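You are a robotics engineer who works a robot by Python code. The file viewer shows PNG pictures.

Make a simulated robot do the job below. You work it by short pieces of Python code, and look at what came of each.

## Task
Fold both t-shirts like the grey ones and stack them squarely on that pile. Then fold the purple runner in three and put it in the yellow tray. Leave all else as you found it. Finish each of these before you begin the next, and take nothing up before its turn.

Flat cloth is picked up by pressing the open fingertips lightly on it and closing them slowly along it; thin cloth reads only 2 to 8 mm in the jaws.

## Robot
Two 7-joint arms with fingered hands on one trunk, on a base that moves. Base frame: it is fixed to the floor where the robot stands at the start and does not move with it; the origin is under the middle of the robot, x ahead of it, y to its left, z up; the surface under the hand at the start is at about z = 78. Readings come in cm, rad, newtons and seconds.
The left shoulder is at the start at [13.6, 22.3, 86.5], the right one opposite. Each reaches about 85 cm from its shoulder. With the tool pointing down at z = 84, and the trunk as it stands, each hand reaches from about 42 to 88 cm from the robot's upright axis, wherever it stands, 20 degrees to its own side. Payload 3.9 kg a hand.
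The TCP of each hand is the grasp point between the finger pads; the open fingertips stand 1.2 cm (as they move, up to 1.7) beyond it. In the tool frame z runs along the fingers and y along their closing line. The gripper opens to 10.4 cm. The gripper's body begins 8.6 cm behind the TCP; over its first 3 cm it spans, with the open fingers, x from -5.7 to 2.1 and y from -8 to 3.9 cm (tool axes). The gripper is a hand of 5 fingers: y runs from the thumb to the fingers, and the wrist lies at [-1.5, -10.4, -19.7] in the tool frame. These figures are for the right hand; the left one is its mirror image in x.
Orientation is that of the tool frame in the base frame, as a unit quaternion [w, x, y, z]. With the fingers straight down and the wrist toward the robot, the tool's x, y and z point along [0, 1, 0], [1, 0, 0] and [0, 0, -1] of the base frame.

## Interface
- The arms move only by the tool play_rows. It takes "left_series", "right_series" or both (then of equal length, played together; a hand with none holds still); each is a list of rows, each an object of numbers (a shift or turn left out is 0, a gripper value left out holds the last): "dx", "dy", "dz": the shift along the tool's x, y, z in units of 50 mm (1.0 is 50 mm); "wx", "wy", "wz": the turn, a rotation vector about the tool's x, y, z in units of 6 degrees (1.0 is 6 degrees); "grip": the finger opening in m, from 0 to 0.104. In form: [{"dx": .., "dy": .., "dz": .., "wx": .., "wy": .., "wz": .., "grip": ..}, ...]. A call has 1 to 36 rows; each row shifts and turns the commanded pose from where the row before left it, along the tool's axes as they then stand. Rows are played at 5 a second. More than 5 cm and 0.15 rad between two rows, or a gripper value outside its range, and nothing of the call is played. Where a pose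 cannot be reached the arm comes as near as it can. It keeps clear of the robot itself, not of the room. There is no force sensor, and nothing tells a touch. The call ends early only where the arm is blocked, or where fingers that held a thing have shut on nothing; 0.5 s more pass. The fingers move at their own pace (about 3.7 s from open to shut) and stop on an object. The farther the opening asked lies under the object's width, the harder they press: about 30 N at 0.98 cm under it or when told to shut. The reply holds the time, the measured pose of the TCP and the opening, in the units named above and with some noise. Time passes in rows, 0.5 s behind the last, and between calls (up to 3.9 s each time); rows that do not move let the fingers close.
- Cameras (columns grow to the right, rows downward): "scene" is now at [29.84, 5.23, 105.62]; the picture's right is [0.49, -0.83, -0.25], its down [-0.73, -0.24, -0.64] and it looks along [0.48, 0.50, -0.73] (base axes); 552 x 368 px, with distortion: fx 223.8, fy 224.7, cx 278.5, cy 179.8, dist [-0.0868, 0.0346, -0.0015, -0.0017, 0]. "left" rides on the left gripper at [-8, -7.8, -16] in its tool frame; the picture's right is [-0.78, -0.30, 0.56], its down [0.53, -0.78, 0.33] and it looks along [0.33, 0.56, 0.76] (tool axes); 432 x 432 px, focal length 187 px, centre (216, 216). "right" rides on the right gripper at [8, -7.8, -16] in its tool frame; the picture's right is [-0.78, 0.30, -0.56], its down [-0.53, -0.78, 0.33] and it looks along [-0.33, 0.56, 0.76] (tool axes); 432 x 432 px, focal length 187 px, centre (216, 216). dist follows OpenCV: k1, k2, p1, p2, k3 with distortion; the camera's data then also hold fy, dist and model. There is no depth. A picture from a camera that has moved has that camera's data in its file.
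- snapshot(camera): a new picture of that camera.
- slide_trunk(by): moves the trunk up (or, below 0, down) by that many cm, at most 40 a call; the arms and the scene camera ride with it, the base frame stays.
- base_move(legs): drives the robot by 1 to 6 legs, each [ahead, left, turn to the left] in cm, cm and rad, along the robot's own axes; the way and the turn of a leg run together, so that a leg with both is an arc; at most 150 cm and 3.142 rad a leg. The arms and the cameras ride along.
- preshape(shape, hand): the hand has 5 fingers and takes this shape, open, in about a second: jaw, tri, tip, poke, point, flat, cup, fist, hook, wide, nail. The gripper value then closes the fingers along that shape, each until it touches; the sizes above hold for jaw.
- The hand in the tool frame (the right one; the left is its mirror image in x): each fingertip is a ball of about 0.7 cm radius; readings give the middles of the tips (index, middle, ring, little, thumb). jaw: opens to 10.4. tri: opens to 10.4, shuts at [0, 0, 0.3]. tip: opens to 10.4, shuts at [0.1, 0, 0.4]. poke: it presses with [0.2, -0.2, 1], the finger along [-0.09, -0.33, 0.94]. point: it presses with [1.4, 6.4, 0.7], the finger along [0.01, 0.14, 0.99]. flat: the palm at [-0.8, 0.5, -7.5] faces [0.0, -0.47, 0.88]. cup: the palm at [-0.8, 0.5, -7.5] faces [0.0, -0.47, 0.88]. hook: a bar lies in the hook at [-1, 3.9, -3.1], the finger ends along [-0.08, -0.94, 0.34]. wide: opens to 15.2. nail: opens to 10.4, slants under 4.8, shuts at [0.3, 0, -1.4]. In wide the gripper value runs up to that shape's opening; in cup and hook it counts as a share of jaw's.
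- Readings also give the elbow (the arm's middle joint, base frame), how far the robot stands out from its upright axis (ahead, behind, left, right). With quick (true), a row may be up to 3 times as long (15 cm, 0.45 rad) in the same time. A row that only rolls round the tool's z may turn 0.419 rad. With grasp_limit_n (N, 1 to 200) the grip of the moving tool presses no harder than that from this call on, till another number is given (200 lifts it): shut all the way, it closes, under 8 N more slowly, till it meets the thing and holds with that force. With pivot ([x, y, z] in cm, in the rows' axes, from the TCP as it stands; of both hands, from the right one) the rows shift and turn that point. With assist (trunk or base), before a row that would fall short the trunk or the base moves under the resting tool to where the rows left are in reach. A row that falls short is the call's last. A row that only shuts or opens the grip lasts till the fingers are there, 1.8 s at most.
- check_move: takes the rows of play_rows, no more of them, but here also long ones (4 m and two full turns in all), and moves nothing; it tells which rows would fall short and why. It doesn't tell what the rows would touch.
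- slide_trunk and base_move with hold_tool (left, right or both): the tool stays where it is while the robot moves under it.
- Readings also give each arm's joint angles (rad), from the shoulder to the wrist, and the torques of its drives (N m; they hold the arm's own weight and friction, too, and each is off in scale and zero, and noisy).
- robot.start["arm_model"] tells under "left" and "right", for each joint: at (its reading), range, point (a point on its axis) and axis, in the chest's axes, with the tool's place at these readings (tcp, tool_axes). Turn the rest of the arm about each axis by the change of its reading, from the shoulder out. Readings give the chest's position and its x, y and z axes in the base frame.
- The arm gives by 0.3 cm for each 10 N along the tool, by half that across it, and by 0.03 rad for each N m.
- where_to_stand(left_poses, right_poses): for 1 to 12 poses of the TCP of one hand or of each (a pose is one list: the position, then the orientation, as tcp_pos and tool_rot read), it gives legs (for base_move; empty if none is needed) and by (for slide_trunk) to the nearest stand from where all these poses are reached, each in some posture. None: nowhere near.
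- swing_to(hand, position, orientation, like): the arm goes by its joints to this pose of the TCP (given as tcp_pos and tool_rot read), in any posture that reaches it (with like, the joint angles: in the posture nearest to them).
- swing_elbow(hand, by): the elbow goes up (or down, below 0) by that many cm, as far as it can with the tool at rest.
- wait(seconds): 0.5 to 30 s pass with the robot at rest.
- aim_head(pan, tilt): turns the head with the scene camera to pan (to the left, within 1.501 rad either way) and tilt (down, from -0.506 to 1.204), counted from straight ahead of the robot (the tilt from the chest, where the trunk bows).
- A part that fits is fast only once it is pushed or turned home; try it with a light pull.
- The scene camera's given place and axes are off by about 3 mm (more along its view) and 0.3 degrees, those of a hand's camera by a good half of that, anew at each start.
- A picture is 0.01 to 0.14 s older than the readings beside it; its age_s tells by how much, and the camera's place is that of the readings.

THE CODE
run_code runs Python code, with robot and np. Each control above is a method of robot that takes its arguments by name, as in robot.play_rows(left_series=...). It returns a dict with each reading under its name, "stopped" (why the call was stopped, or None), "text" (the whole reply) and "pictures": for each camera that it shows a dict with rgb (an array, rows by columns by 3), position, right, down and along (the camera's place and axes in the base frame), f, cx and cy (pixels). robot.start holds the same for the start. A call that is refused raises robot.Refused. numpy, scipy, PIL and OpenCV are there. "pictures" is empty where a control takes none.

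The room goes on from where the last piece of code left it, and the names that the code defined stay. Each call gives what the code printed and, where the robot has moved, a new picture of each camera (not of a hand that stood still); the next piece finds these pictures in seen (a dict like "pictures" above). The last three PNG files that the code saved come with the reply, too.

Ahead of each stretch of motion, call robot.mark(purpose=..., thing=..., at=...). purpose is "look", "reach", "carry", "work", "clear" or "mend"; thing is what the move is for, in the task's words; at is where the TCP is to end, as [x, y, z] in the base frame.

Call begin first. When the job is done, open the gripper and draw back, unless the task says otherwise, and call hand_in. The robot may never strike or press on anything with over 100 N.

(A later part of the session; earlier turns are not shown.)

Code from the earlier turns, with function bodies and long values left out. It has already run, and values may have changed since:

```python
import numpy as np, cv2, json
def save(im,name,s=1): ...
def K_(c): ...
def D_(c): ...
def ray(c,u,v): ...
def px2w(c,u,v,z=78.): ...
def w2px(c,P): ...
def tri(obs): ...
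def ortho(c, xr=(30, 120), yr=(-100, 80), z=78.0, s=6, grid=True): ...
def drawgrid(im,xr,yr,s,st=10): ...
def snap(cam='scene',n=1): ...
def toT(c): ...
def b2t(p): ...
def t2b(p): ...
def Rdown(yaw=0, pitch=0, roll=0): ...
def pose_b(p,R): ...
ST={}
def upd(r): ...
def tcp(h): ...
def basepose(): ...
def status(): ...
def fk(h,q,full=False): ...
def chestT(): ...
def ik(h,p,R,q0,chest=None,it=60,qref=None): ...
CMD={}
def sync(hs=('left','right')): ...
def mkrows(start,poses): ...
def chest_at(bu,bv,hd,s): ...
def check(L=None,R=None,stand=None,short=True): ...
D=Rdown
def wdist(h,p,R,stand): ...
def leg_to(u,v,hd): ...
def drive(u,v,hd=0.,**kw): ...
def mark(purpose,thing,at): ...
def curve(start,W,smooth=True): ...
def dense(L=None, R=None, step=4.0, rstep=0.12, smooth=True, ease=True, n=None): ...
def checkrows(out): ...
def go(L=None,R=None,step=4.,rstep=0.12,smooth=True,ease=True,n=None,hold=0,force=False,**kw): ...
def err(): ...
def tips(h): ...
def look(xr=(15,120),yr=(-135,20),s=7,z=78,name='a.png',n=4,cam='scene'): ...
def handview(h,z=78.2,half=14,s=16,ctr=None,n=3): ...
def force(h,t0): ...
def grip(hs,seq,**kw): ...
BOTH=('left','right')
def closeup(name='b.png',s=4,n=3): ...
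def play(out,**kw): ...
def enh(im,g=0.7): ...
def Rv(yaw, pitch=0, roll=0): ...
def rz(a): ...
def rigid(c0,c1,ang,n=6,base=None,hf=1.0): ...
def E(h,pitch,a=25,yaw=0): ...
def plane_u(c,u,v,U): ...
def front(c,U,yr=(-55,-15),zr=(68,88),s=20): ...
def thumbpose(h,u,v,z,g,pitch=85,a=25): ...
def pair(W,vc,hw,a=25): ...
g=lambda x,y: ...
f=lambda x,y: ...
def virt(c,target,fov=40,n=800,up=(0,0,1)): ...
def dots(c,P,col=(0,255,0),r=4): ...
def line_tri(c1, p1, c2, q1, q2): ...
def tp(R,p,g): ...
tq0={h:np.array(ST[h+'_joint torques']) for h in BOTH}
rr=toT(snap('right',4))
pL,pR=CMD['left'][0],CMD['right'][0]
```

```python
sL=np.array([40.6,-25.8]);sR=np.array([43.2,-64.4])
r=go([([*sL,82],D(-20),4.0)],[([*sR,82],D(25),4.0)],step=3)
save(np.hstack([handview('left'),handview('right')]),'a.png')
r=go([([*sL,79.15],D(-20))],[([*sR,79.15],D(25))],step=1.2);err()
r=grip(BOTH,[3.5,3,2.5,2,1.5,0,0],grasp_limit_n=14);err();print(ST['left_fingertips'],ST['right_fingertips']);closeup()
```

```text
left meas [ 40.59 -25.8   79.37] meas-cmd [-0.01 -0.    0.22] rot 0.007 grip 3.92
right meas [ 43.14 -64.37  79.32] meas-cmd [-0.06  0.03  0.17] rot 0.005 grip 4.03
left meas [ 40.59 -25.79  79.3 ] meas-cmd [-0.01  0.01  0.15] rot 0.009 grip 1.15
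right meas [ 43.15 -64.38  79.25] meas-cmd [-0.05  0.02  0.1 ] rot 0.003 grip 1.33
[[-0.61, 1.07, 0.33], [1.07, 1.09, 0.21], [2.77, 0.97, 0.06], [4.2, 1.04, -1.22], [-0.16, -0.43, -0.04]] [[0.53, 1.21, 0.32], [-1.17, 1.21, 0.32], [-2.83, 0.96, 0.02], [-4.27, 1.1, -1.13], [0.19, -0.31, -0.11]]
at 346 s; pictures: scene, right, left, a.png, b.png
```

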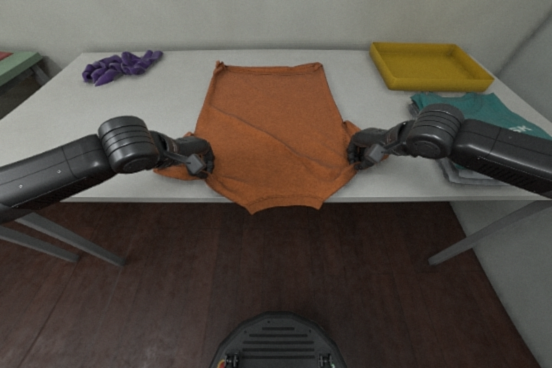

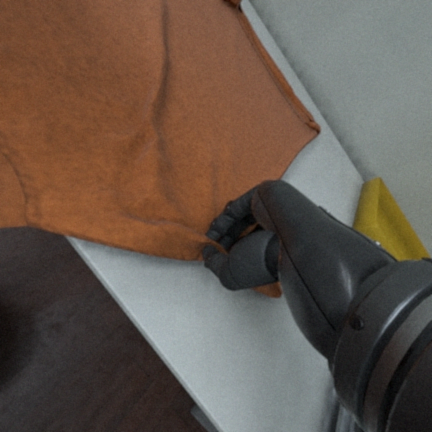

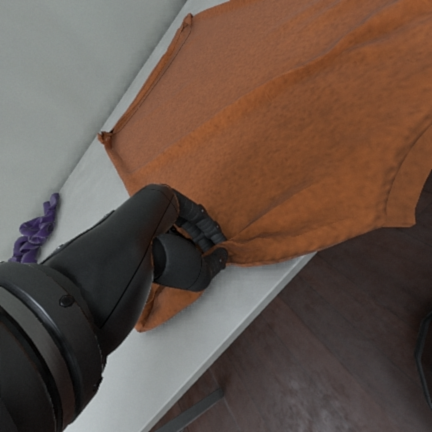

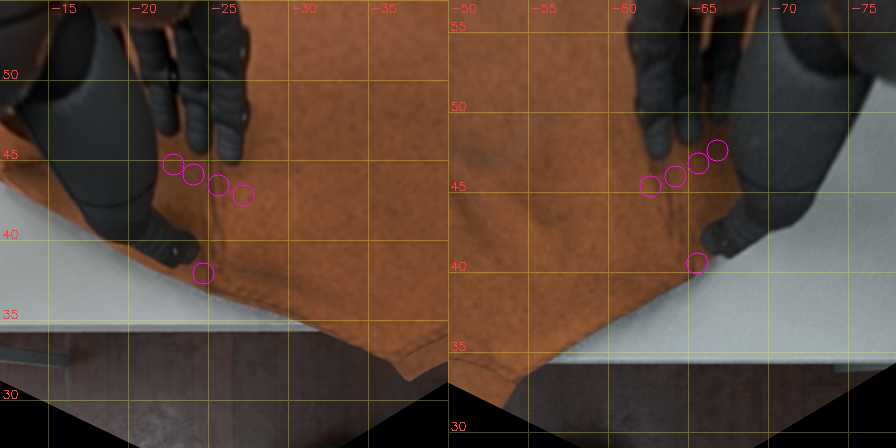

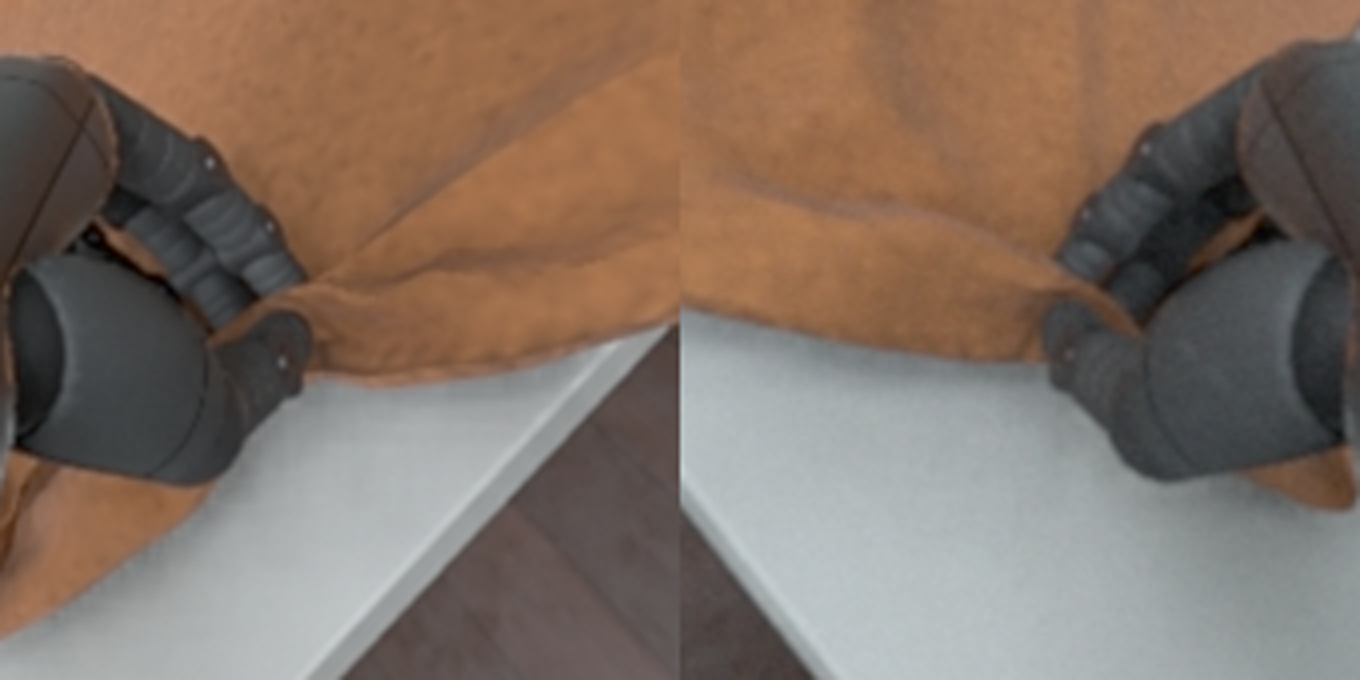

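```python
vc=-43;hw=19.7
mark('work','orange t-shirt',[70,vc-hw,150])
r=go([([41,-25.6,84],D(-20,3)),([52,vc+hw-.3,103],D(-16,30)),([66,vc+hw,127],D(-12,60))],[([43,-64.2,84],D(24,3)),([52,vc-hw+.3,103],D(18,30)),([66,vc-hw,127],D(12,60))],step=3.5,rstep=0.12)
upd(robot.slide_trunk(by=23));sync()
upd(robot.aim_head(pan=0,tilt=0.55));status()
s5=toT(snap('scene',4));save(enh(s5['rgb'][:,130:430],.7),'a.png',3)
```

```text
t 356.3 stopped None base [-1.0473e+01 -4.4100e+01 -3.0000e-03] chest [-12.8 -43.9 127.5] bow 0.2 trunk [-39.0, 0.2] out [79.0, 30.0, 39.0, 39.0] head [-0.002, 0.55]
left [ 66.07 -23.26 150.06] z [ 0.85 -0.18 -0.5 ] y [ 0.49 -0.11  0.87] grip 0.77 elbow [ 22. -12. 131.] q [ 1.62  0.33 -0.56  0.91  0.68 -0.66  0.09]
right [ 66.   -62.74 149.92] z [ 0.84  0.18 -0.5 ] y [0.49 0.11 0.86] grip 0.53 elbow [ 22. -76. 131.] q [ 1.65  0.32 -0.66  0.91  0.68 -0.63  0.19]
at 356 s; pictures: scene, right, left, a.png
```

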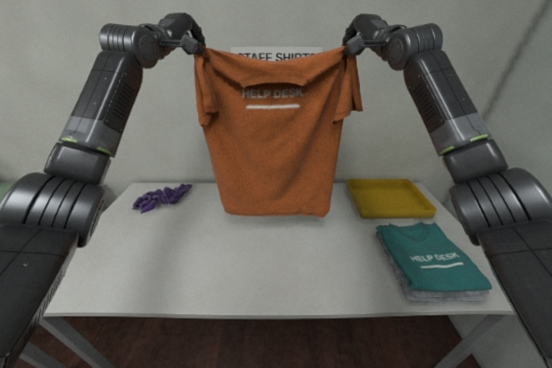

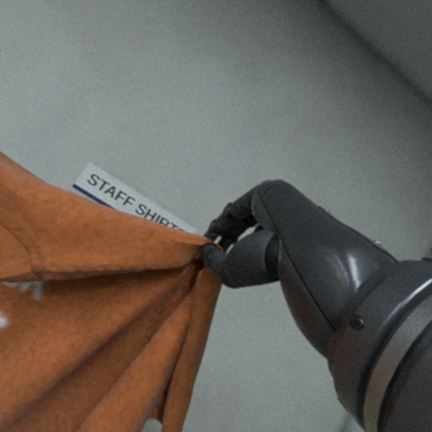

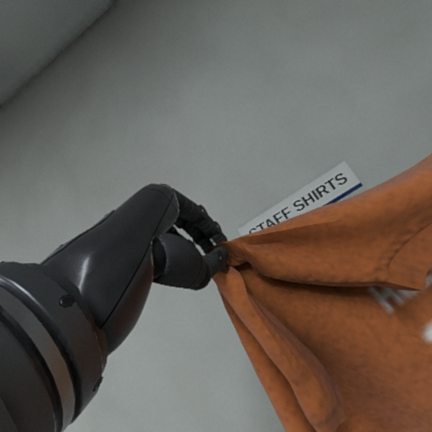

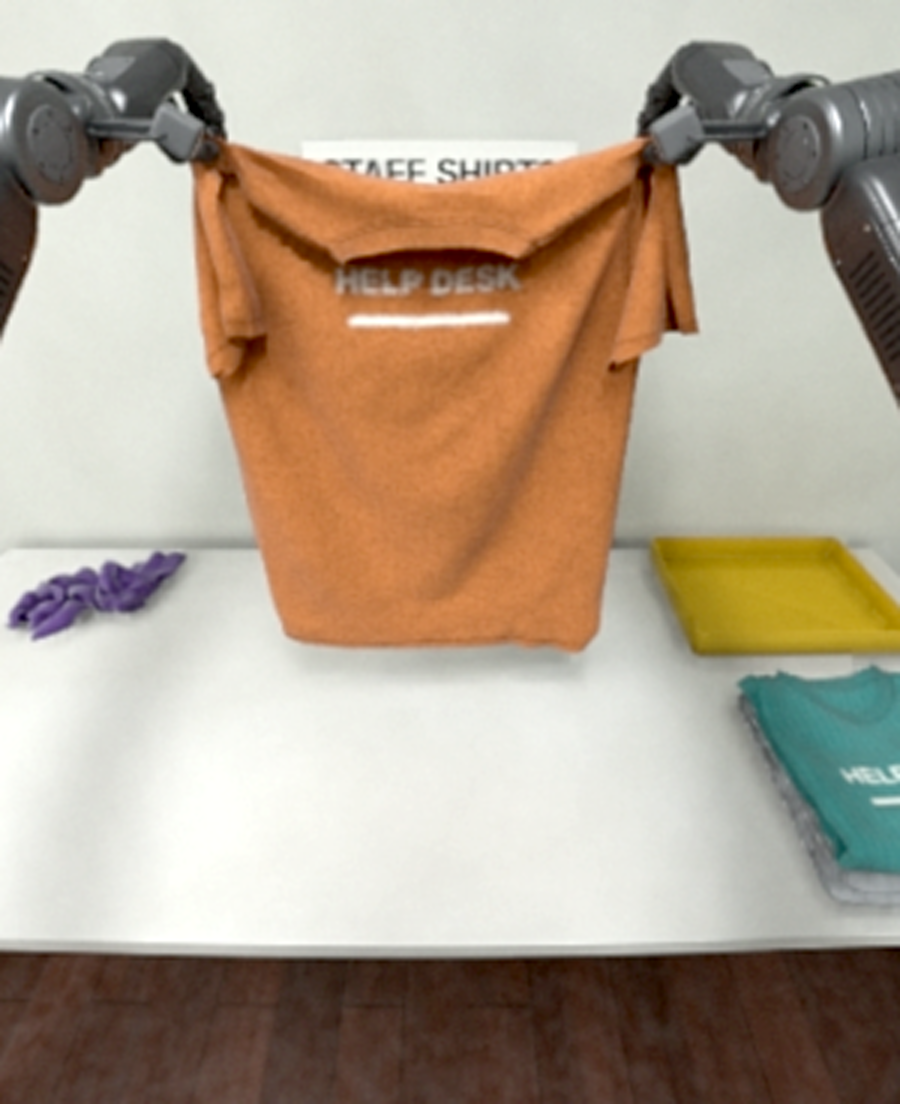

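```python
print([np.round(plane_u(s5,130+x/3,y/3,66),1) for x,y in[(285,637),(430,647),(585,650),(215,375),(612,368),(695,332),(430,247),(430,194)]])
vc=-41;hw=20.2
r=go([([67,-43+hw,149],D(-38,65))],[([67,-43-hw,149],D(38,65))],step=3,rstep=0.1)
t0=ST['t'];r=drive(17,-42,0);print(ST['t']-t0);status()
s5=toT(snap('scene',4));save(enh(s5['rgb'][:260,130:430],.7),'a.png',3.6)
```

```text
[array([ 66. , -23.4,  94.2]), array([ 66. , -42.4,  92.4]), array([ 66. , -63. ,  91.7]), array([ 66. , -20.5, 129.2]), array([ 66. , -61.7, 129.8]), array([ 66. , -69.8, 133.6]), array([ 66. , -43. , 141.4]), array([ 66., -43., 146.])]
3.1000000000000227
t 361.5 stopped None base [ 1.6715e+01 -4.1999e+01 -3.0000e-03] chest [ 14.4 -41.8 127.4] bow 0.2 trunk [-38.8, 0.3] out [80.0, 30.0, 41.0, 39.0] head [-0.002, 0.55]
left [ 94.17 -20.69 149.24] z [ 0.74 -0.51 -0.43] y [ 0.36 -0.24  0.9 ] grip 0.77 elbow [ 48. -13. 138.] q [ 1.85  0.22 -0.24  0.15  1.62 -0.79 -1.18]
right [ 94.24 -60.83 149.22] z [ 0.74  0.53 -0.43] y [0.35 0.25 0.9 ] grip 0.53 elbow [ 48. -70. 138.] q [ 1.84  0.19 -0.31  0.15  1.71 -0.77 -1.19]
at 363 s; pictures: scene, right, left, a.png
```

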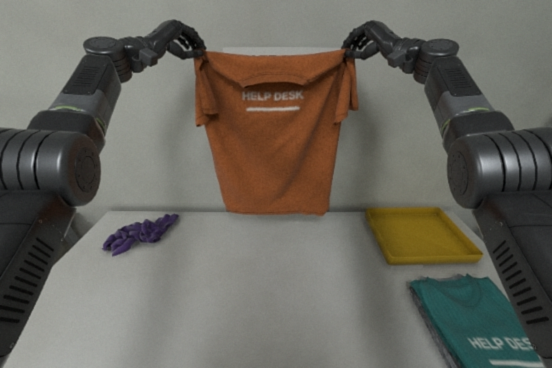

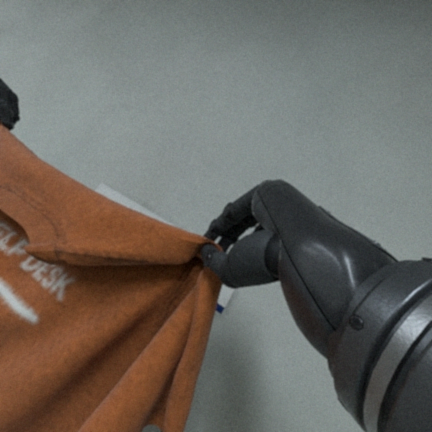

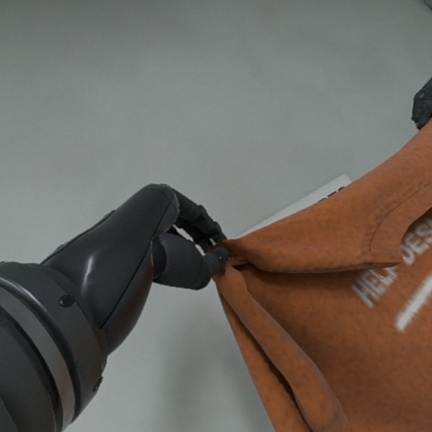

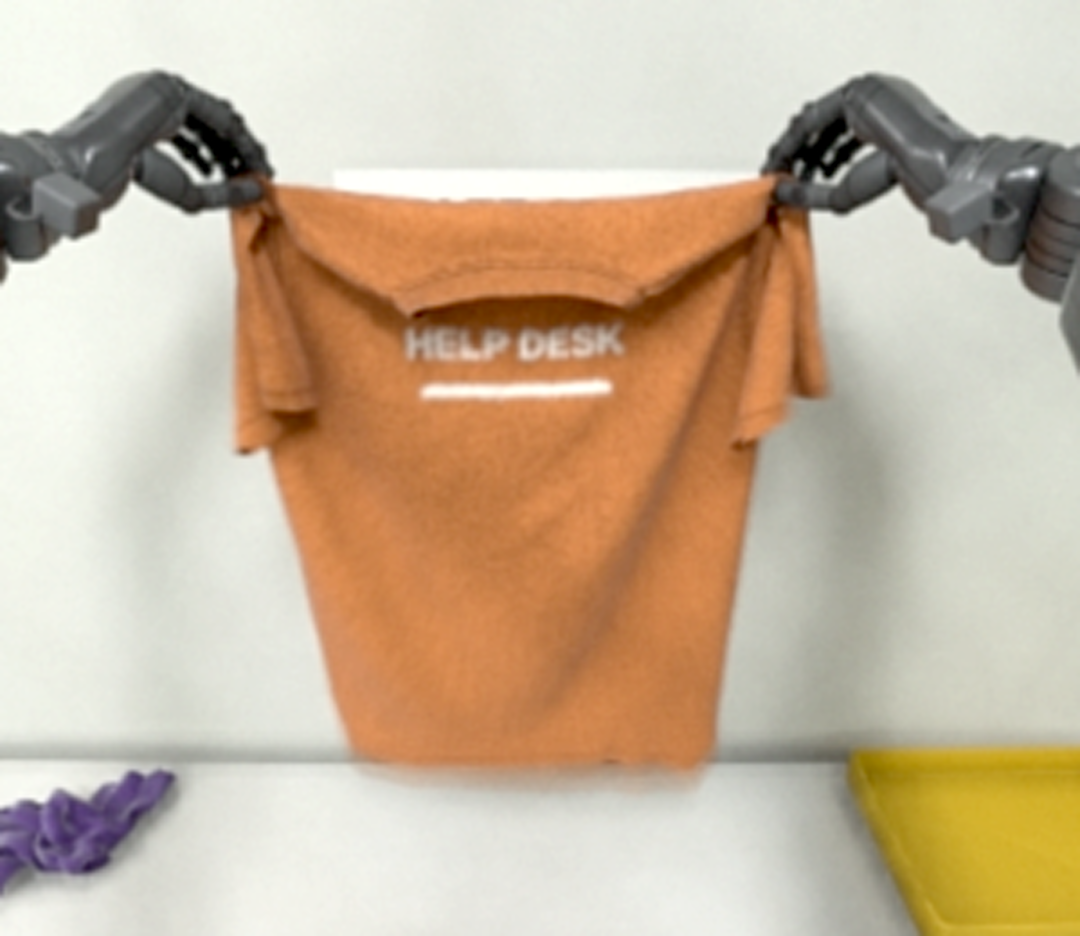

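```python
vc=-40.7;hw=20.1
def pr(W): return [([u,vc+hw,z],D(-y,p)) for u,z,p,y in W],[([u,vc-hw,z],D(y,p)) for u,z,p,y in W]
mark('work','orange t-shirt',[34,vc-hw,81])
r=go(*pr([(95,142,62,25),(95.5,137.5,60,15)]),step=2,rstep=0.1)
a=snap('scene',1)['rgb'].astype(int);b=snap('scene',1)['rgb'].astype(int);print('diff',(np.abs(a-b).max(2)>30).sum())
r=go(*pr([(94.5,135.3,58,14),(89.5,133,55,13),(80,124.5,48,12),(64,108,32,12)]),step=2.5,rstep=0.1)
upd(robot.aim_head(pan=0,tilt=0.8))
r=drive(-11,-41.5,0,hold_tool='both');status()
s5=toT(snap('scene',4));save(enh(s5['rgb'][:260,130:430],.7),'a.png',3.6)
```

```text
diff 0
t 379.7 stopped None base [-1.0901e+01 -4.1694e+01  5.0000e-03] chest [-13.3 -41.5 127.4] bow 0.2 trunk [-38.8, 0.3] out [78.0, 30.0, 40.0, 41.0] head [-0.002, 0.798]
left [ 63.89 -20.61 107.78] z [ 0.52 -0.11 -0.85] y [ 0.83 -0.17  0.53] grip 0.73 elbow [ 17.  -9. 111.] q [ 0.96  0.36 -0.5   1.13  0.55 -0.7   0.11]
right [ 64.15 -60.55 107.76] z [ 0.52  0.11 -0.85] y [0.83 0.18 0.53] grip 0.53 elbow [ 17. -75. 112.] q [ 0.99  0.38 -0.61  1.12  0.55 -0.67  0.19]
at 381 s; pictures: scene, right, left, a.png
```

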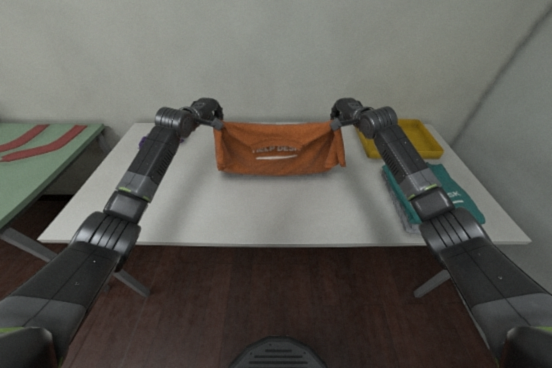

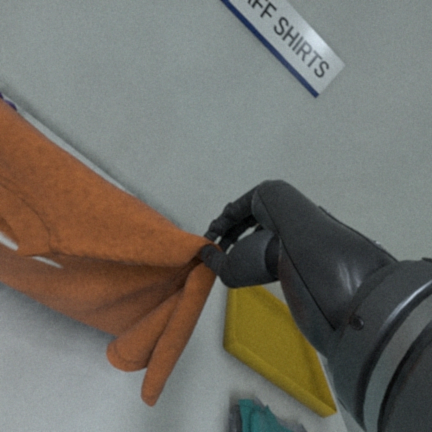

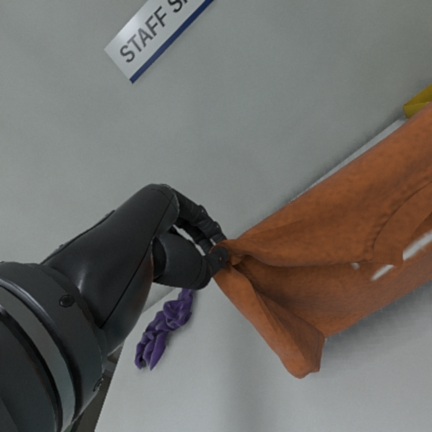

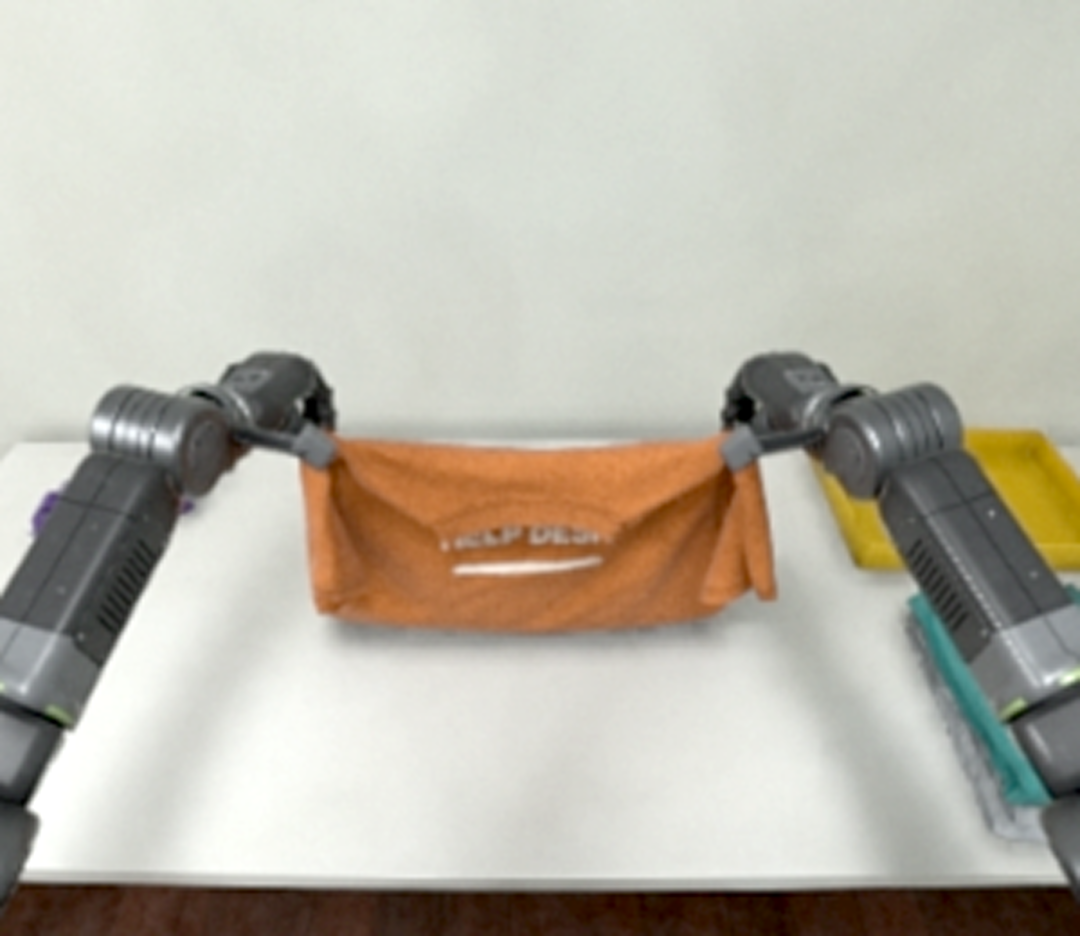

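```python
import inspect
status()
c=snap('scene',3)
save(c['rgb'],'a.png') if False else None
print(c.keys())
```

```text
Rdown (yaw=0, pitch=0, roll=0)
t 379.7 stopped None base [-1.0901e+01 -4.1694e+01  5.0000e-03] chest [-13.3 -41.5 127.4] bow 0.2 trunk [-38.8, 0.3] out [78.0, 30.0, 40.0, 41.0] head [-0.002, 0.798]
left [ 63.89 -20.61 107.78] z [ 0.52 -0.11 -0.85] y [ 0.83 -0.17  0.53] grip 0.73 elbow [ 17.  -9. 111.] q [ 0.96  0.36 -0.5   1.13  0.55 -0.7   0.11]
right [ 64.15 -60.55 107.76] z [ 0.52  0.11 -0.85] y [0.83 0.18 0.53] grip 0.53 elbow [ 17. -75. 112.] q [ 0.99  0.38 -0.61  1.12  0.55 -0.67  0.19]
dict_keys(['position', 'right', 'down', 'along', 'f', 'cx', 'cy', 'fy', 'dist', 'model', 'age_s', 'rgb'])
at 381 s; pictures: none, as the robot has not moved
```

```python
c=snap('scene',3)
save(c['rgb'],'a.png',2)
l=snap('left',3); r=snap('right',3)
save(np.concatenate([l['rgb'],r['rgb']],1),'b.png',2)
look((25,120),(-95,15),s=8,name='c.png')
```

```text
at 381 s; pictures: a.png, b.png, c.png
```

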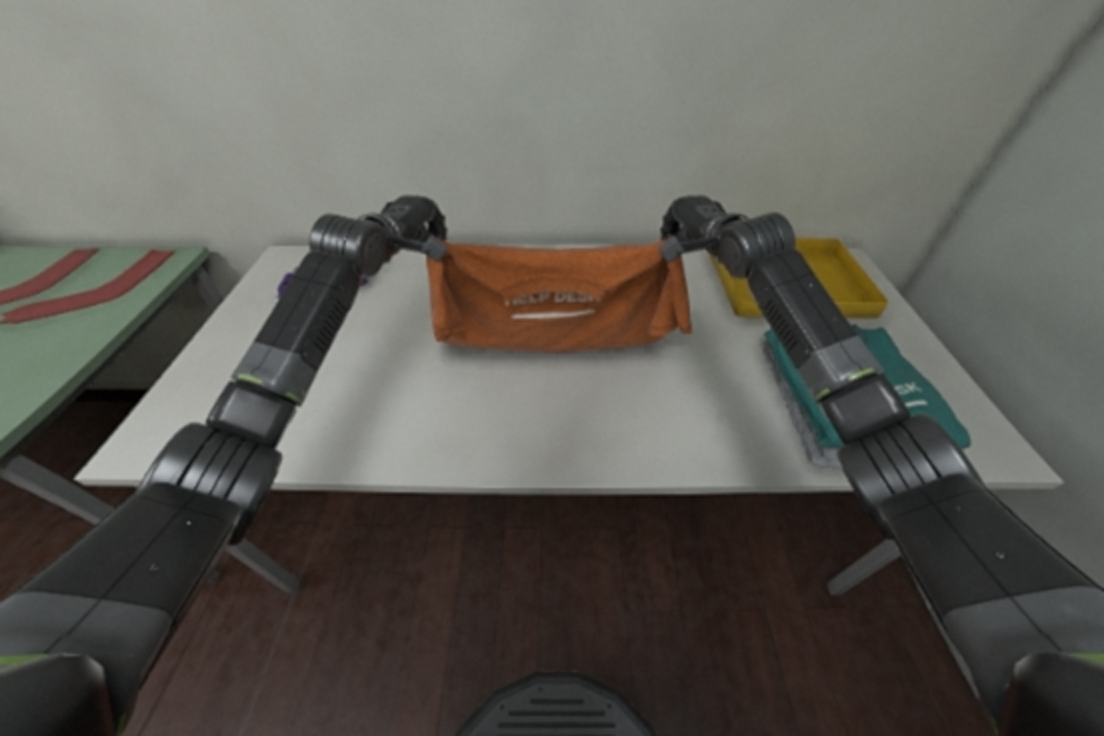

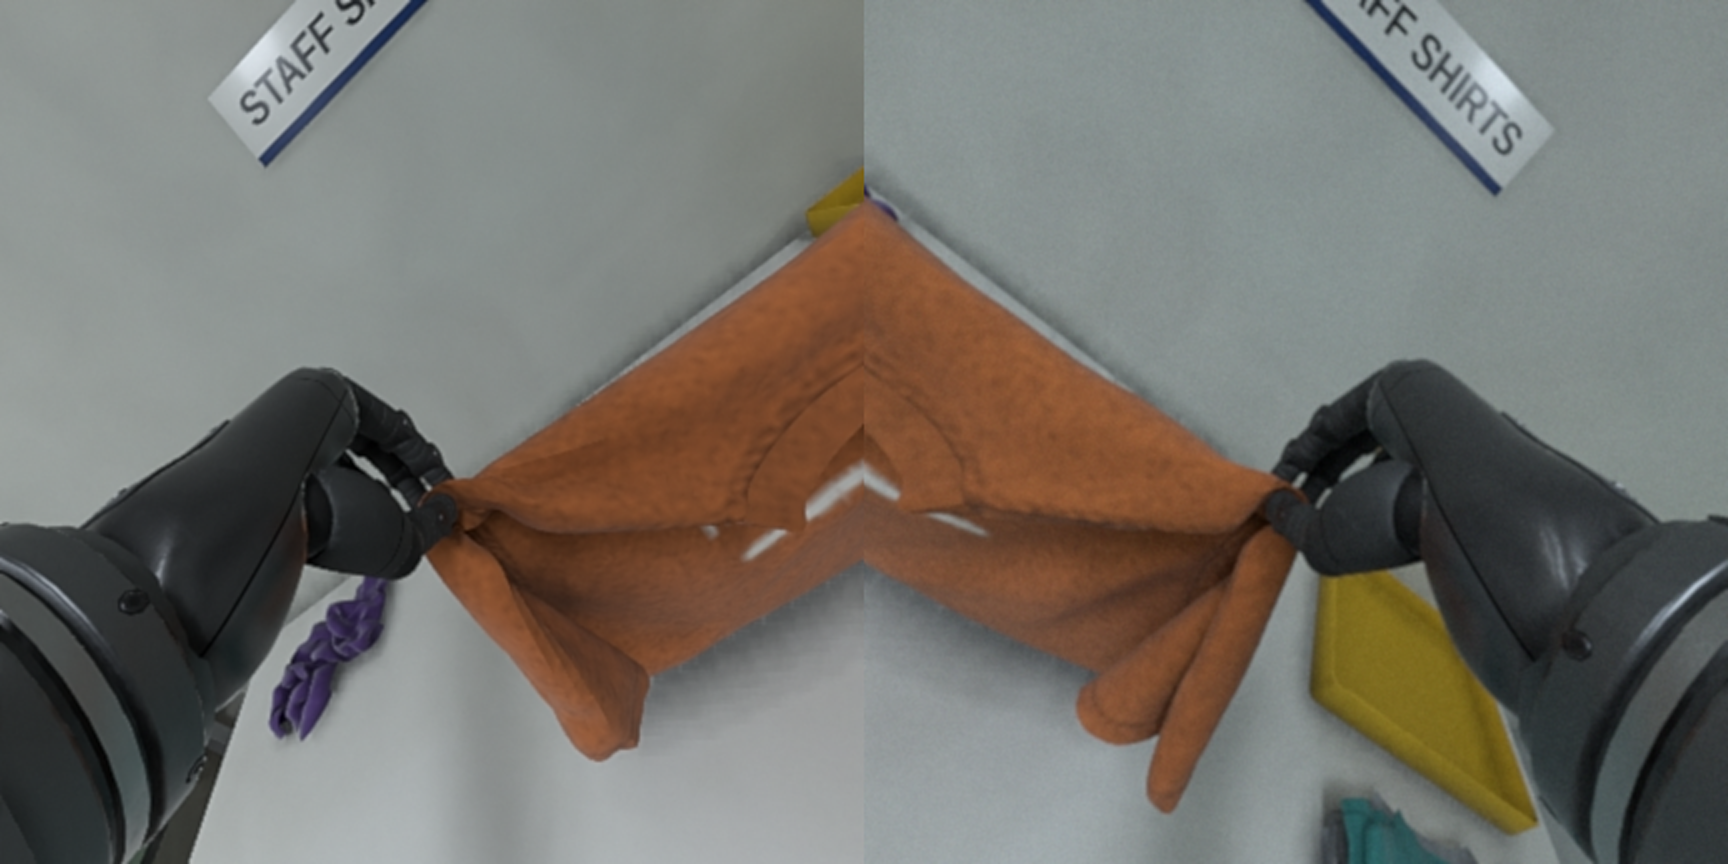

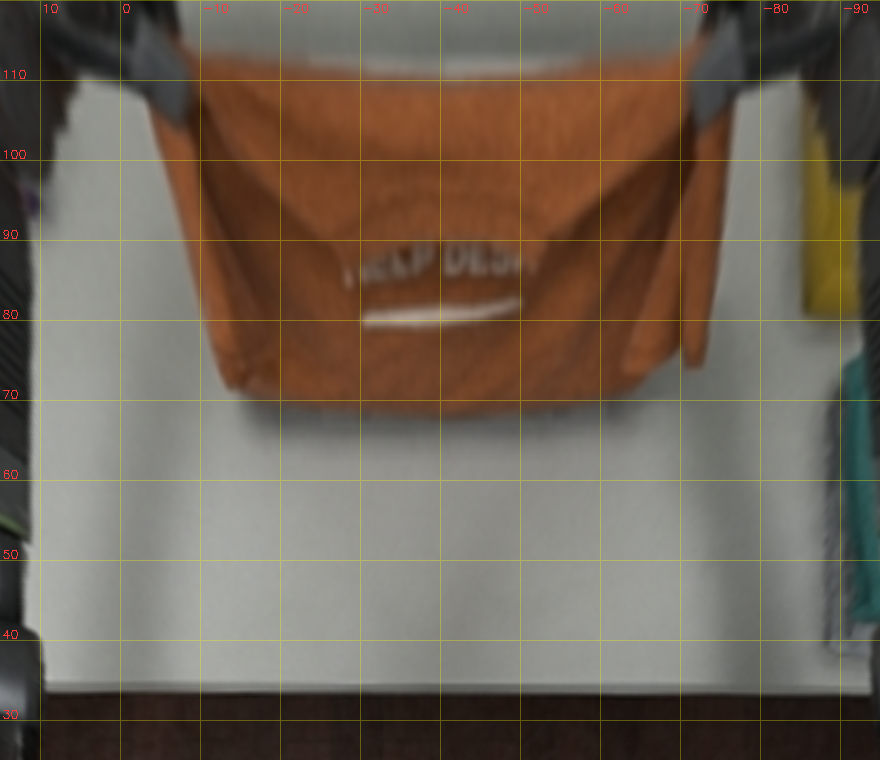

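```python
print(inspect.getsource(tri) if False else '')
print('R outer tip', tri([(r,150.5,405),(c,344,166)]))
print('R inner roll', tri([(r,125,370),(c,327,167)]))
print('L tip', tri([(l,300,380),(c,220,171)]))
print('L collar tip', tri([(l,400,263),(c,254,152)]))
im=c['rgb'][90:190,190:370]
save(enh(im),'a.png',7)
save(enh(l['rgb'][220:400,180:432]),'b.png',4)
save(enh(r['rgb'][220:420,0:252]),'c.png',4)
```

```text
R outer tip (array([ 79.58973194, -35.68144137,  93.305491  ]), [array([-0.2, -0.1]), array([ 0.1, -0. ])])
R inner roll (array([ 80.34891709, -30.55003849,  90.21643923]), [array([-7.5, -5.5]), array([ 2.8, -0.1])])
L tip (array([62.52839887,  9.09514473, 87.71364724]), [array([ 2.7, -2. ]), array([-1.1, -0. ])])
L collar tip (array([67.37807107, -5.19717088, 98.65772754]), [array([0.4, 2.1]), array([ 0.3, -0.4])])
at 381 s; pictures: a.png, b.png, c.png
```

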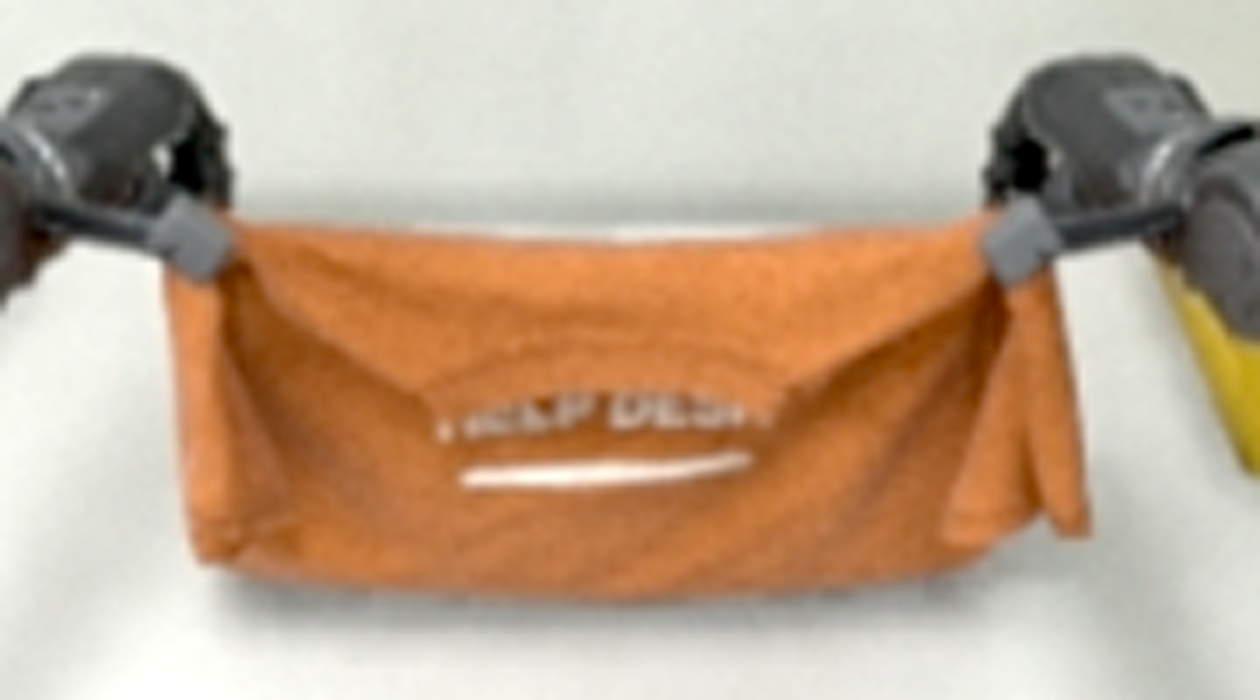

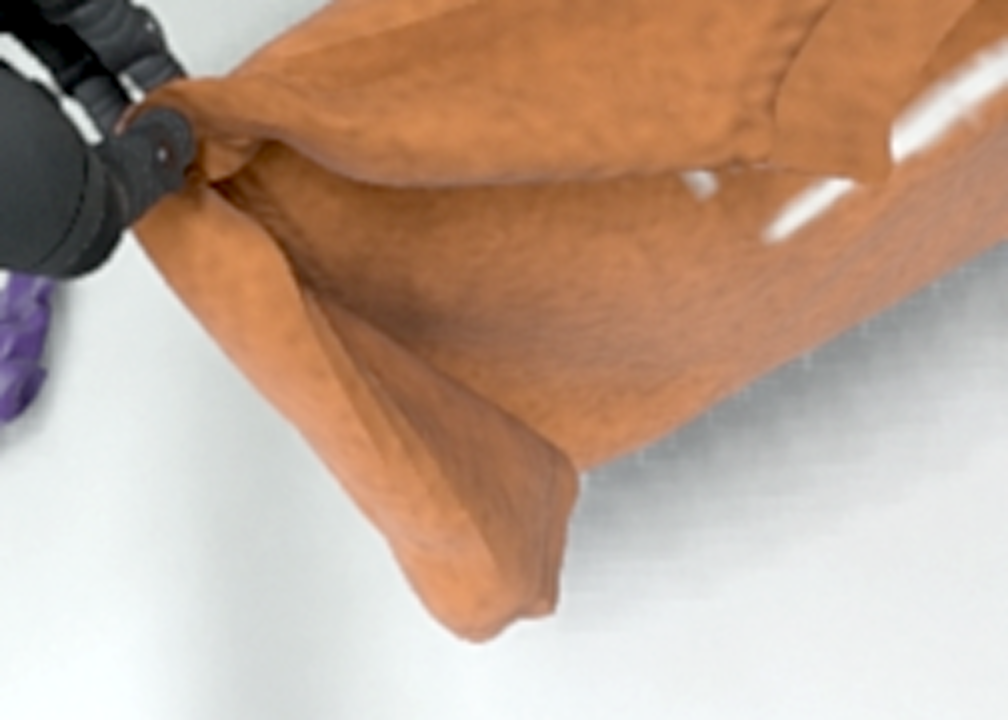

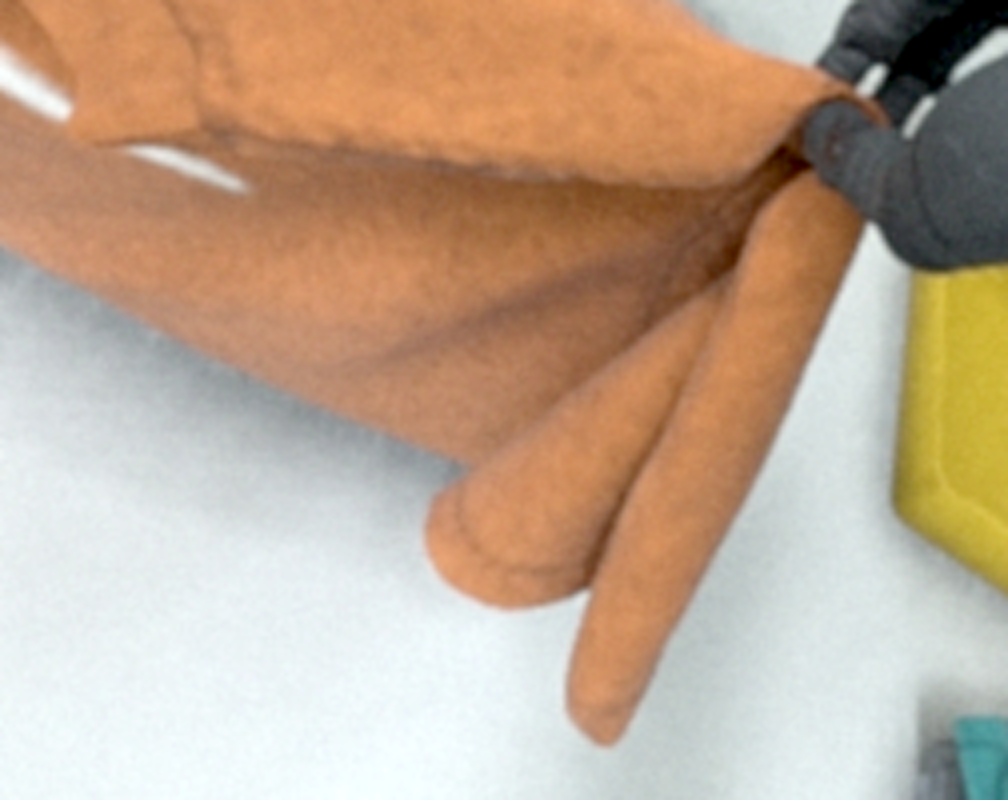

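```python
from scipy.spatial.transform import Rotation as Rot_
def Ry_(a): return Rot_.from_euler('y',a,degrees=True).as_matrix()
def pr2(W,vc=-40.6):
    L=[];R=[]
    for (u,z,p,toe,hw,rl,rr) in W:
        L.append((np.array([u,vc+hw,z]),D(-toe,p)@Ry_(rl)))
        R.append((np.array([u,vc-hw,z]),D(toe,p)@Ry_(-rr)))
    return L,R
print(np.round(D(-12,32),2), np.round(D(-12,32)@Ry_(20),2))
W1=[(54,103,30,12,20,12,5),(45,100,28,12,20,24,10),(43.5,97,26,12,19.3,26,12),(43,93.5,25,12,18.8,26,12)]
W2=[(39,91,22,10,19.8,22,10),(35,88.5,18,8,20,16,8),(30.5,82,12,6,20,8,4)]
L,R=pr2(W1+W2)
print(check(L,R))
```

```text
[[ 0.21  0.83  0.52]
 [ 0.98 -0.18 -0.11]
 [ 0.    0.53 -0.85]] [[ 0.02  0.83  0.56]
 [ 0.96 -0.18  0.23]
 [ 0.29  0.53 -0.8 ]]
every row is in reach
at 381 s; pictures: scene
```

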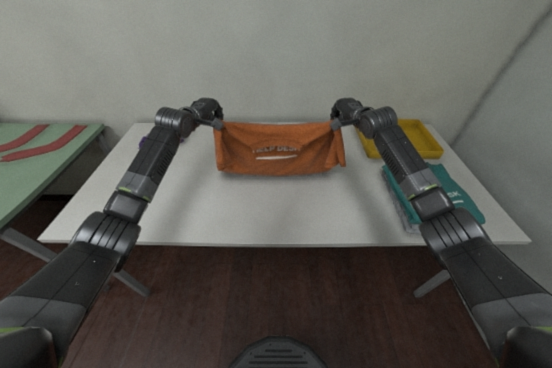

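```python
mark('carry','orange t-shirt',(30.5,-40.6,82))
L,R=pr2(W1)
go(L,R,step=3.0)
status()
c=toT(snap('scene',3)); l=toT(snap('left',3)); r=toT(snap('right',3))
save(enh(c['rgb'][110:280,150:410]),'a.png',5)
save(enh(np.concatenate([l['rgb'],r['rgb']],1)),'b.png',2)
```

```text
t 384.1 stopped None base [-1.0892e+01 -4.1698e+01  5.0000e-03] chest [-13.6 -41.5 127.4] bow 0.1 trunk [-38.8, 0.3] out [57.0, 30.0, 41.0, 45.0] head [-0.002, 0.798]
left [ 42.92 -21.81  93.51] z [ 0.46  0.35 -0.81] y [ 0.89 -0.19  0.42] grip 0.73 elbow [ 1. -8. 99.] q [ 0.3   0.39 -0.59  1.86 -0.39 -1.1   0.5 ]
right [ 42.9  -59.43  93.52] z [ 0.45 -0.12 -0.88] y [0.88 0.19 0.43] grip 0.53 elbow [  1. -78. 100.] q [ 0.32  0.5  -0.58  1.89 -0.12 -0.98  0.59]
at 384 s; pictures: scene, right, left, a.png, b.png
```

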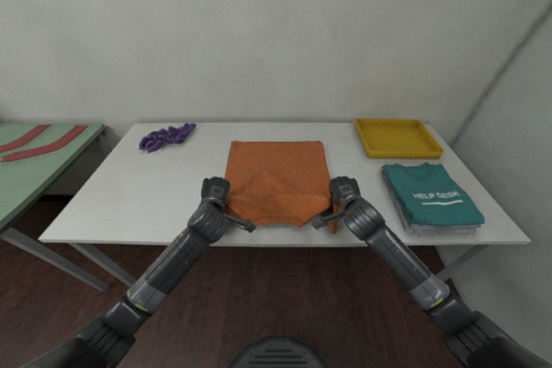

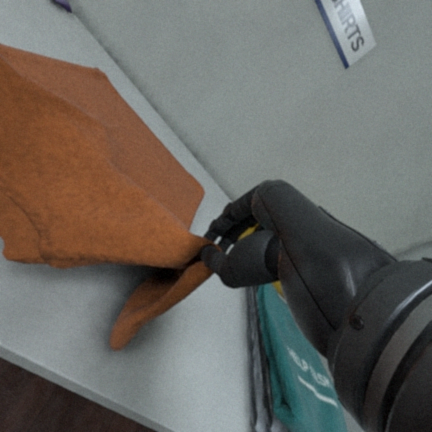

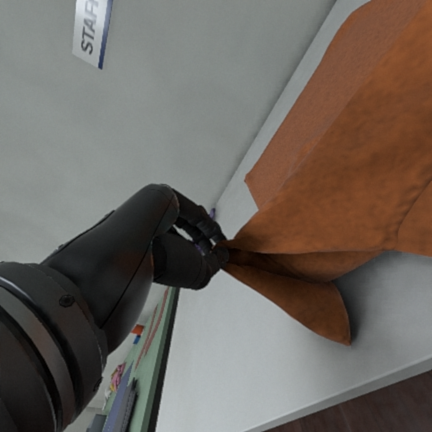

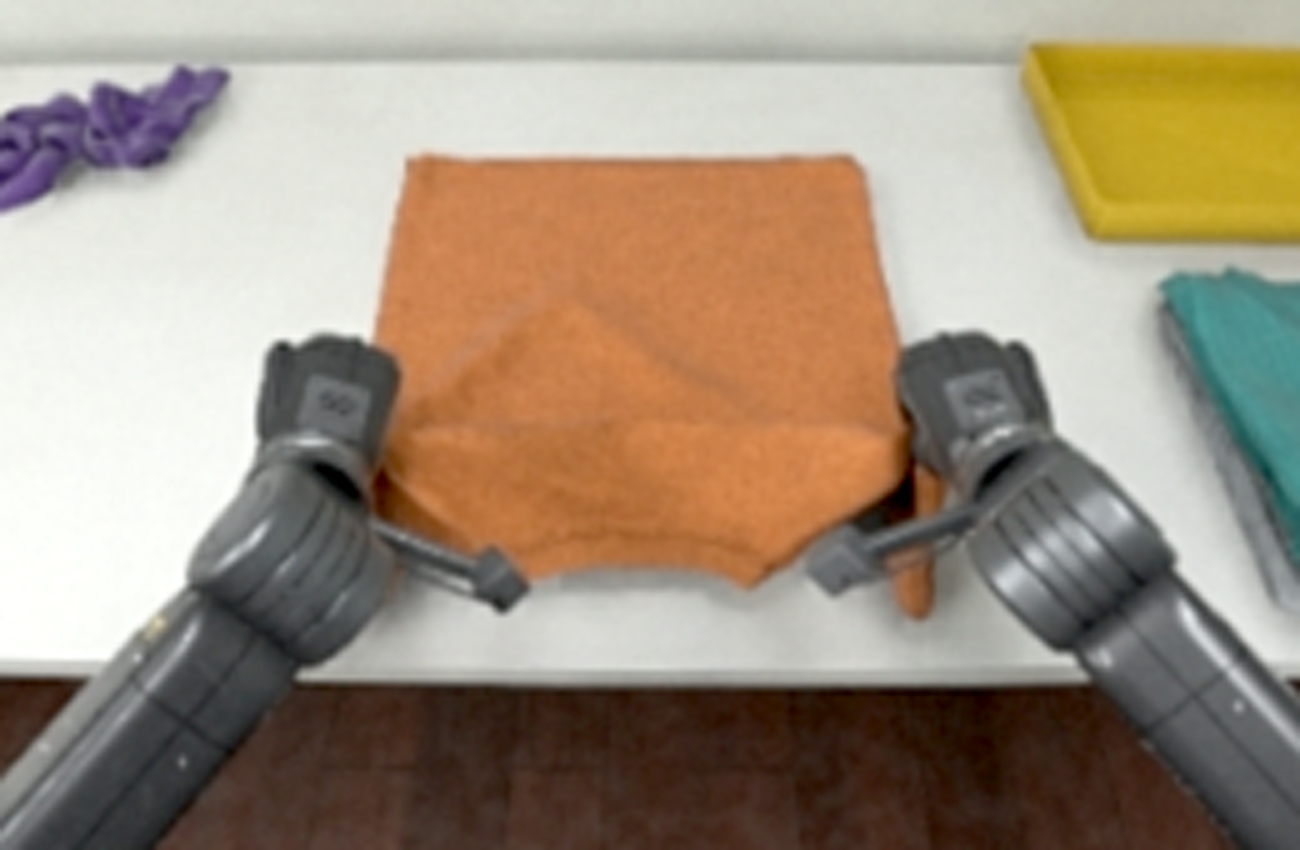

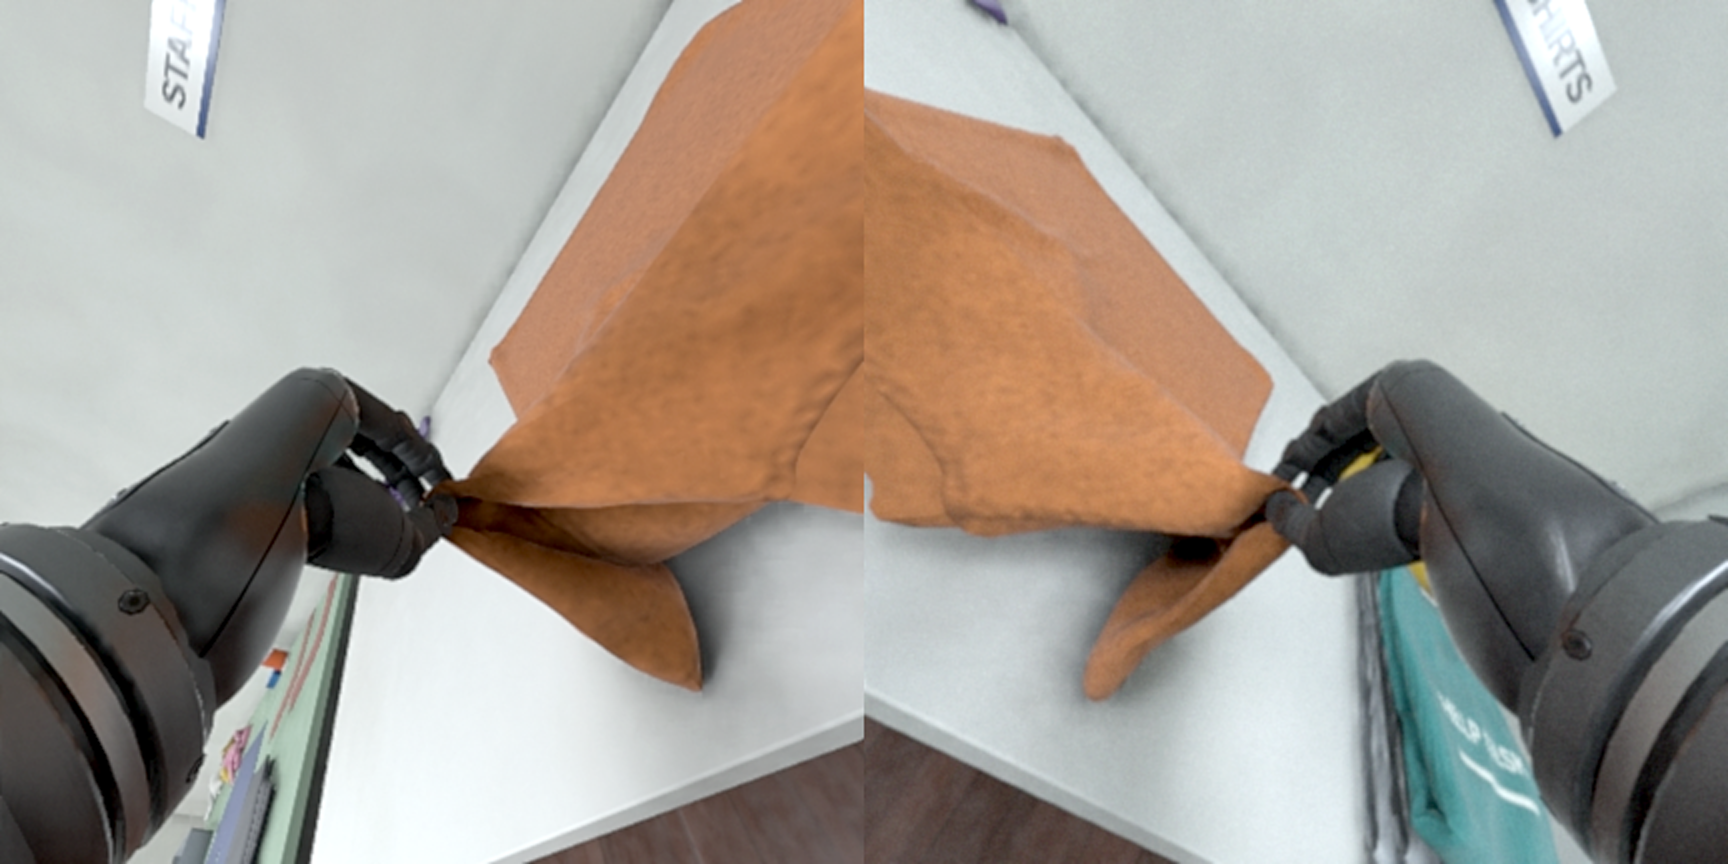

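```python
print('L tip', px2w(l,349,344,78.3), px2w(l,349,344,80), 'L underarm', px2w(l,332,282,78.5))
print('R tip', tri([(r,118,349),(c,333.8,233.5)]), px2w(r,140,285,78.5))
for p in [(231.5,141.3),(321.5,141.5)]: print('hem',px2w(c,*p,78.4))
print('hemL',px2w(l,245,180,78.4),'hemR',px2w(r,204,190,78.4), px2w(r,98,68,78.4))
print('collar R tip',tri([(r,4,255),(c,300,227.5)]))
save(enh(l['rgb'][220:380,190:432]),'a.png',5)
save(enh(r['rgb'][220:380,0:242]),'b.png',5)
```

```text
L tip [ 37.62833989 -20.99839506  78.3       ] [ 36.92622489 -21.96584528  80.        ] L underarm [ 43.61148434 -23.12402964  78.5       ]
R tip (array([ 37.88894452, -61.16960569,  79.01028527]), [array([-1.2,  0.4]), array([ 0.2, -0.2])]) [ 46.20163464 -59.98115791  78.5       ]
hem [ 93.17689716 -16.43121628  78.4       ]
hem [ 93.09815254 -64.05010189  78.4       ]
hemL [ 93.79876157 -15.96703969  78.4       ] hemR [ 93.75585419 -63.37316396  78.4       ] [ 93.94230824 -15.08908396  78.4       ]
collar R tip (array([ 35.5352667 , -48.24140559,  86.94267631]), [array([-1.6,  2.4]), array([-0.2, -0.5])])
at 384 s; pictures: a.png, b.png
```

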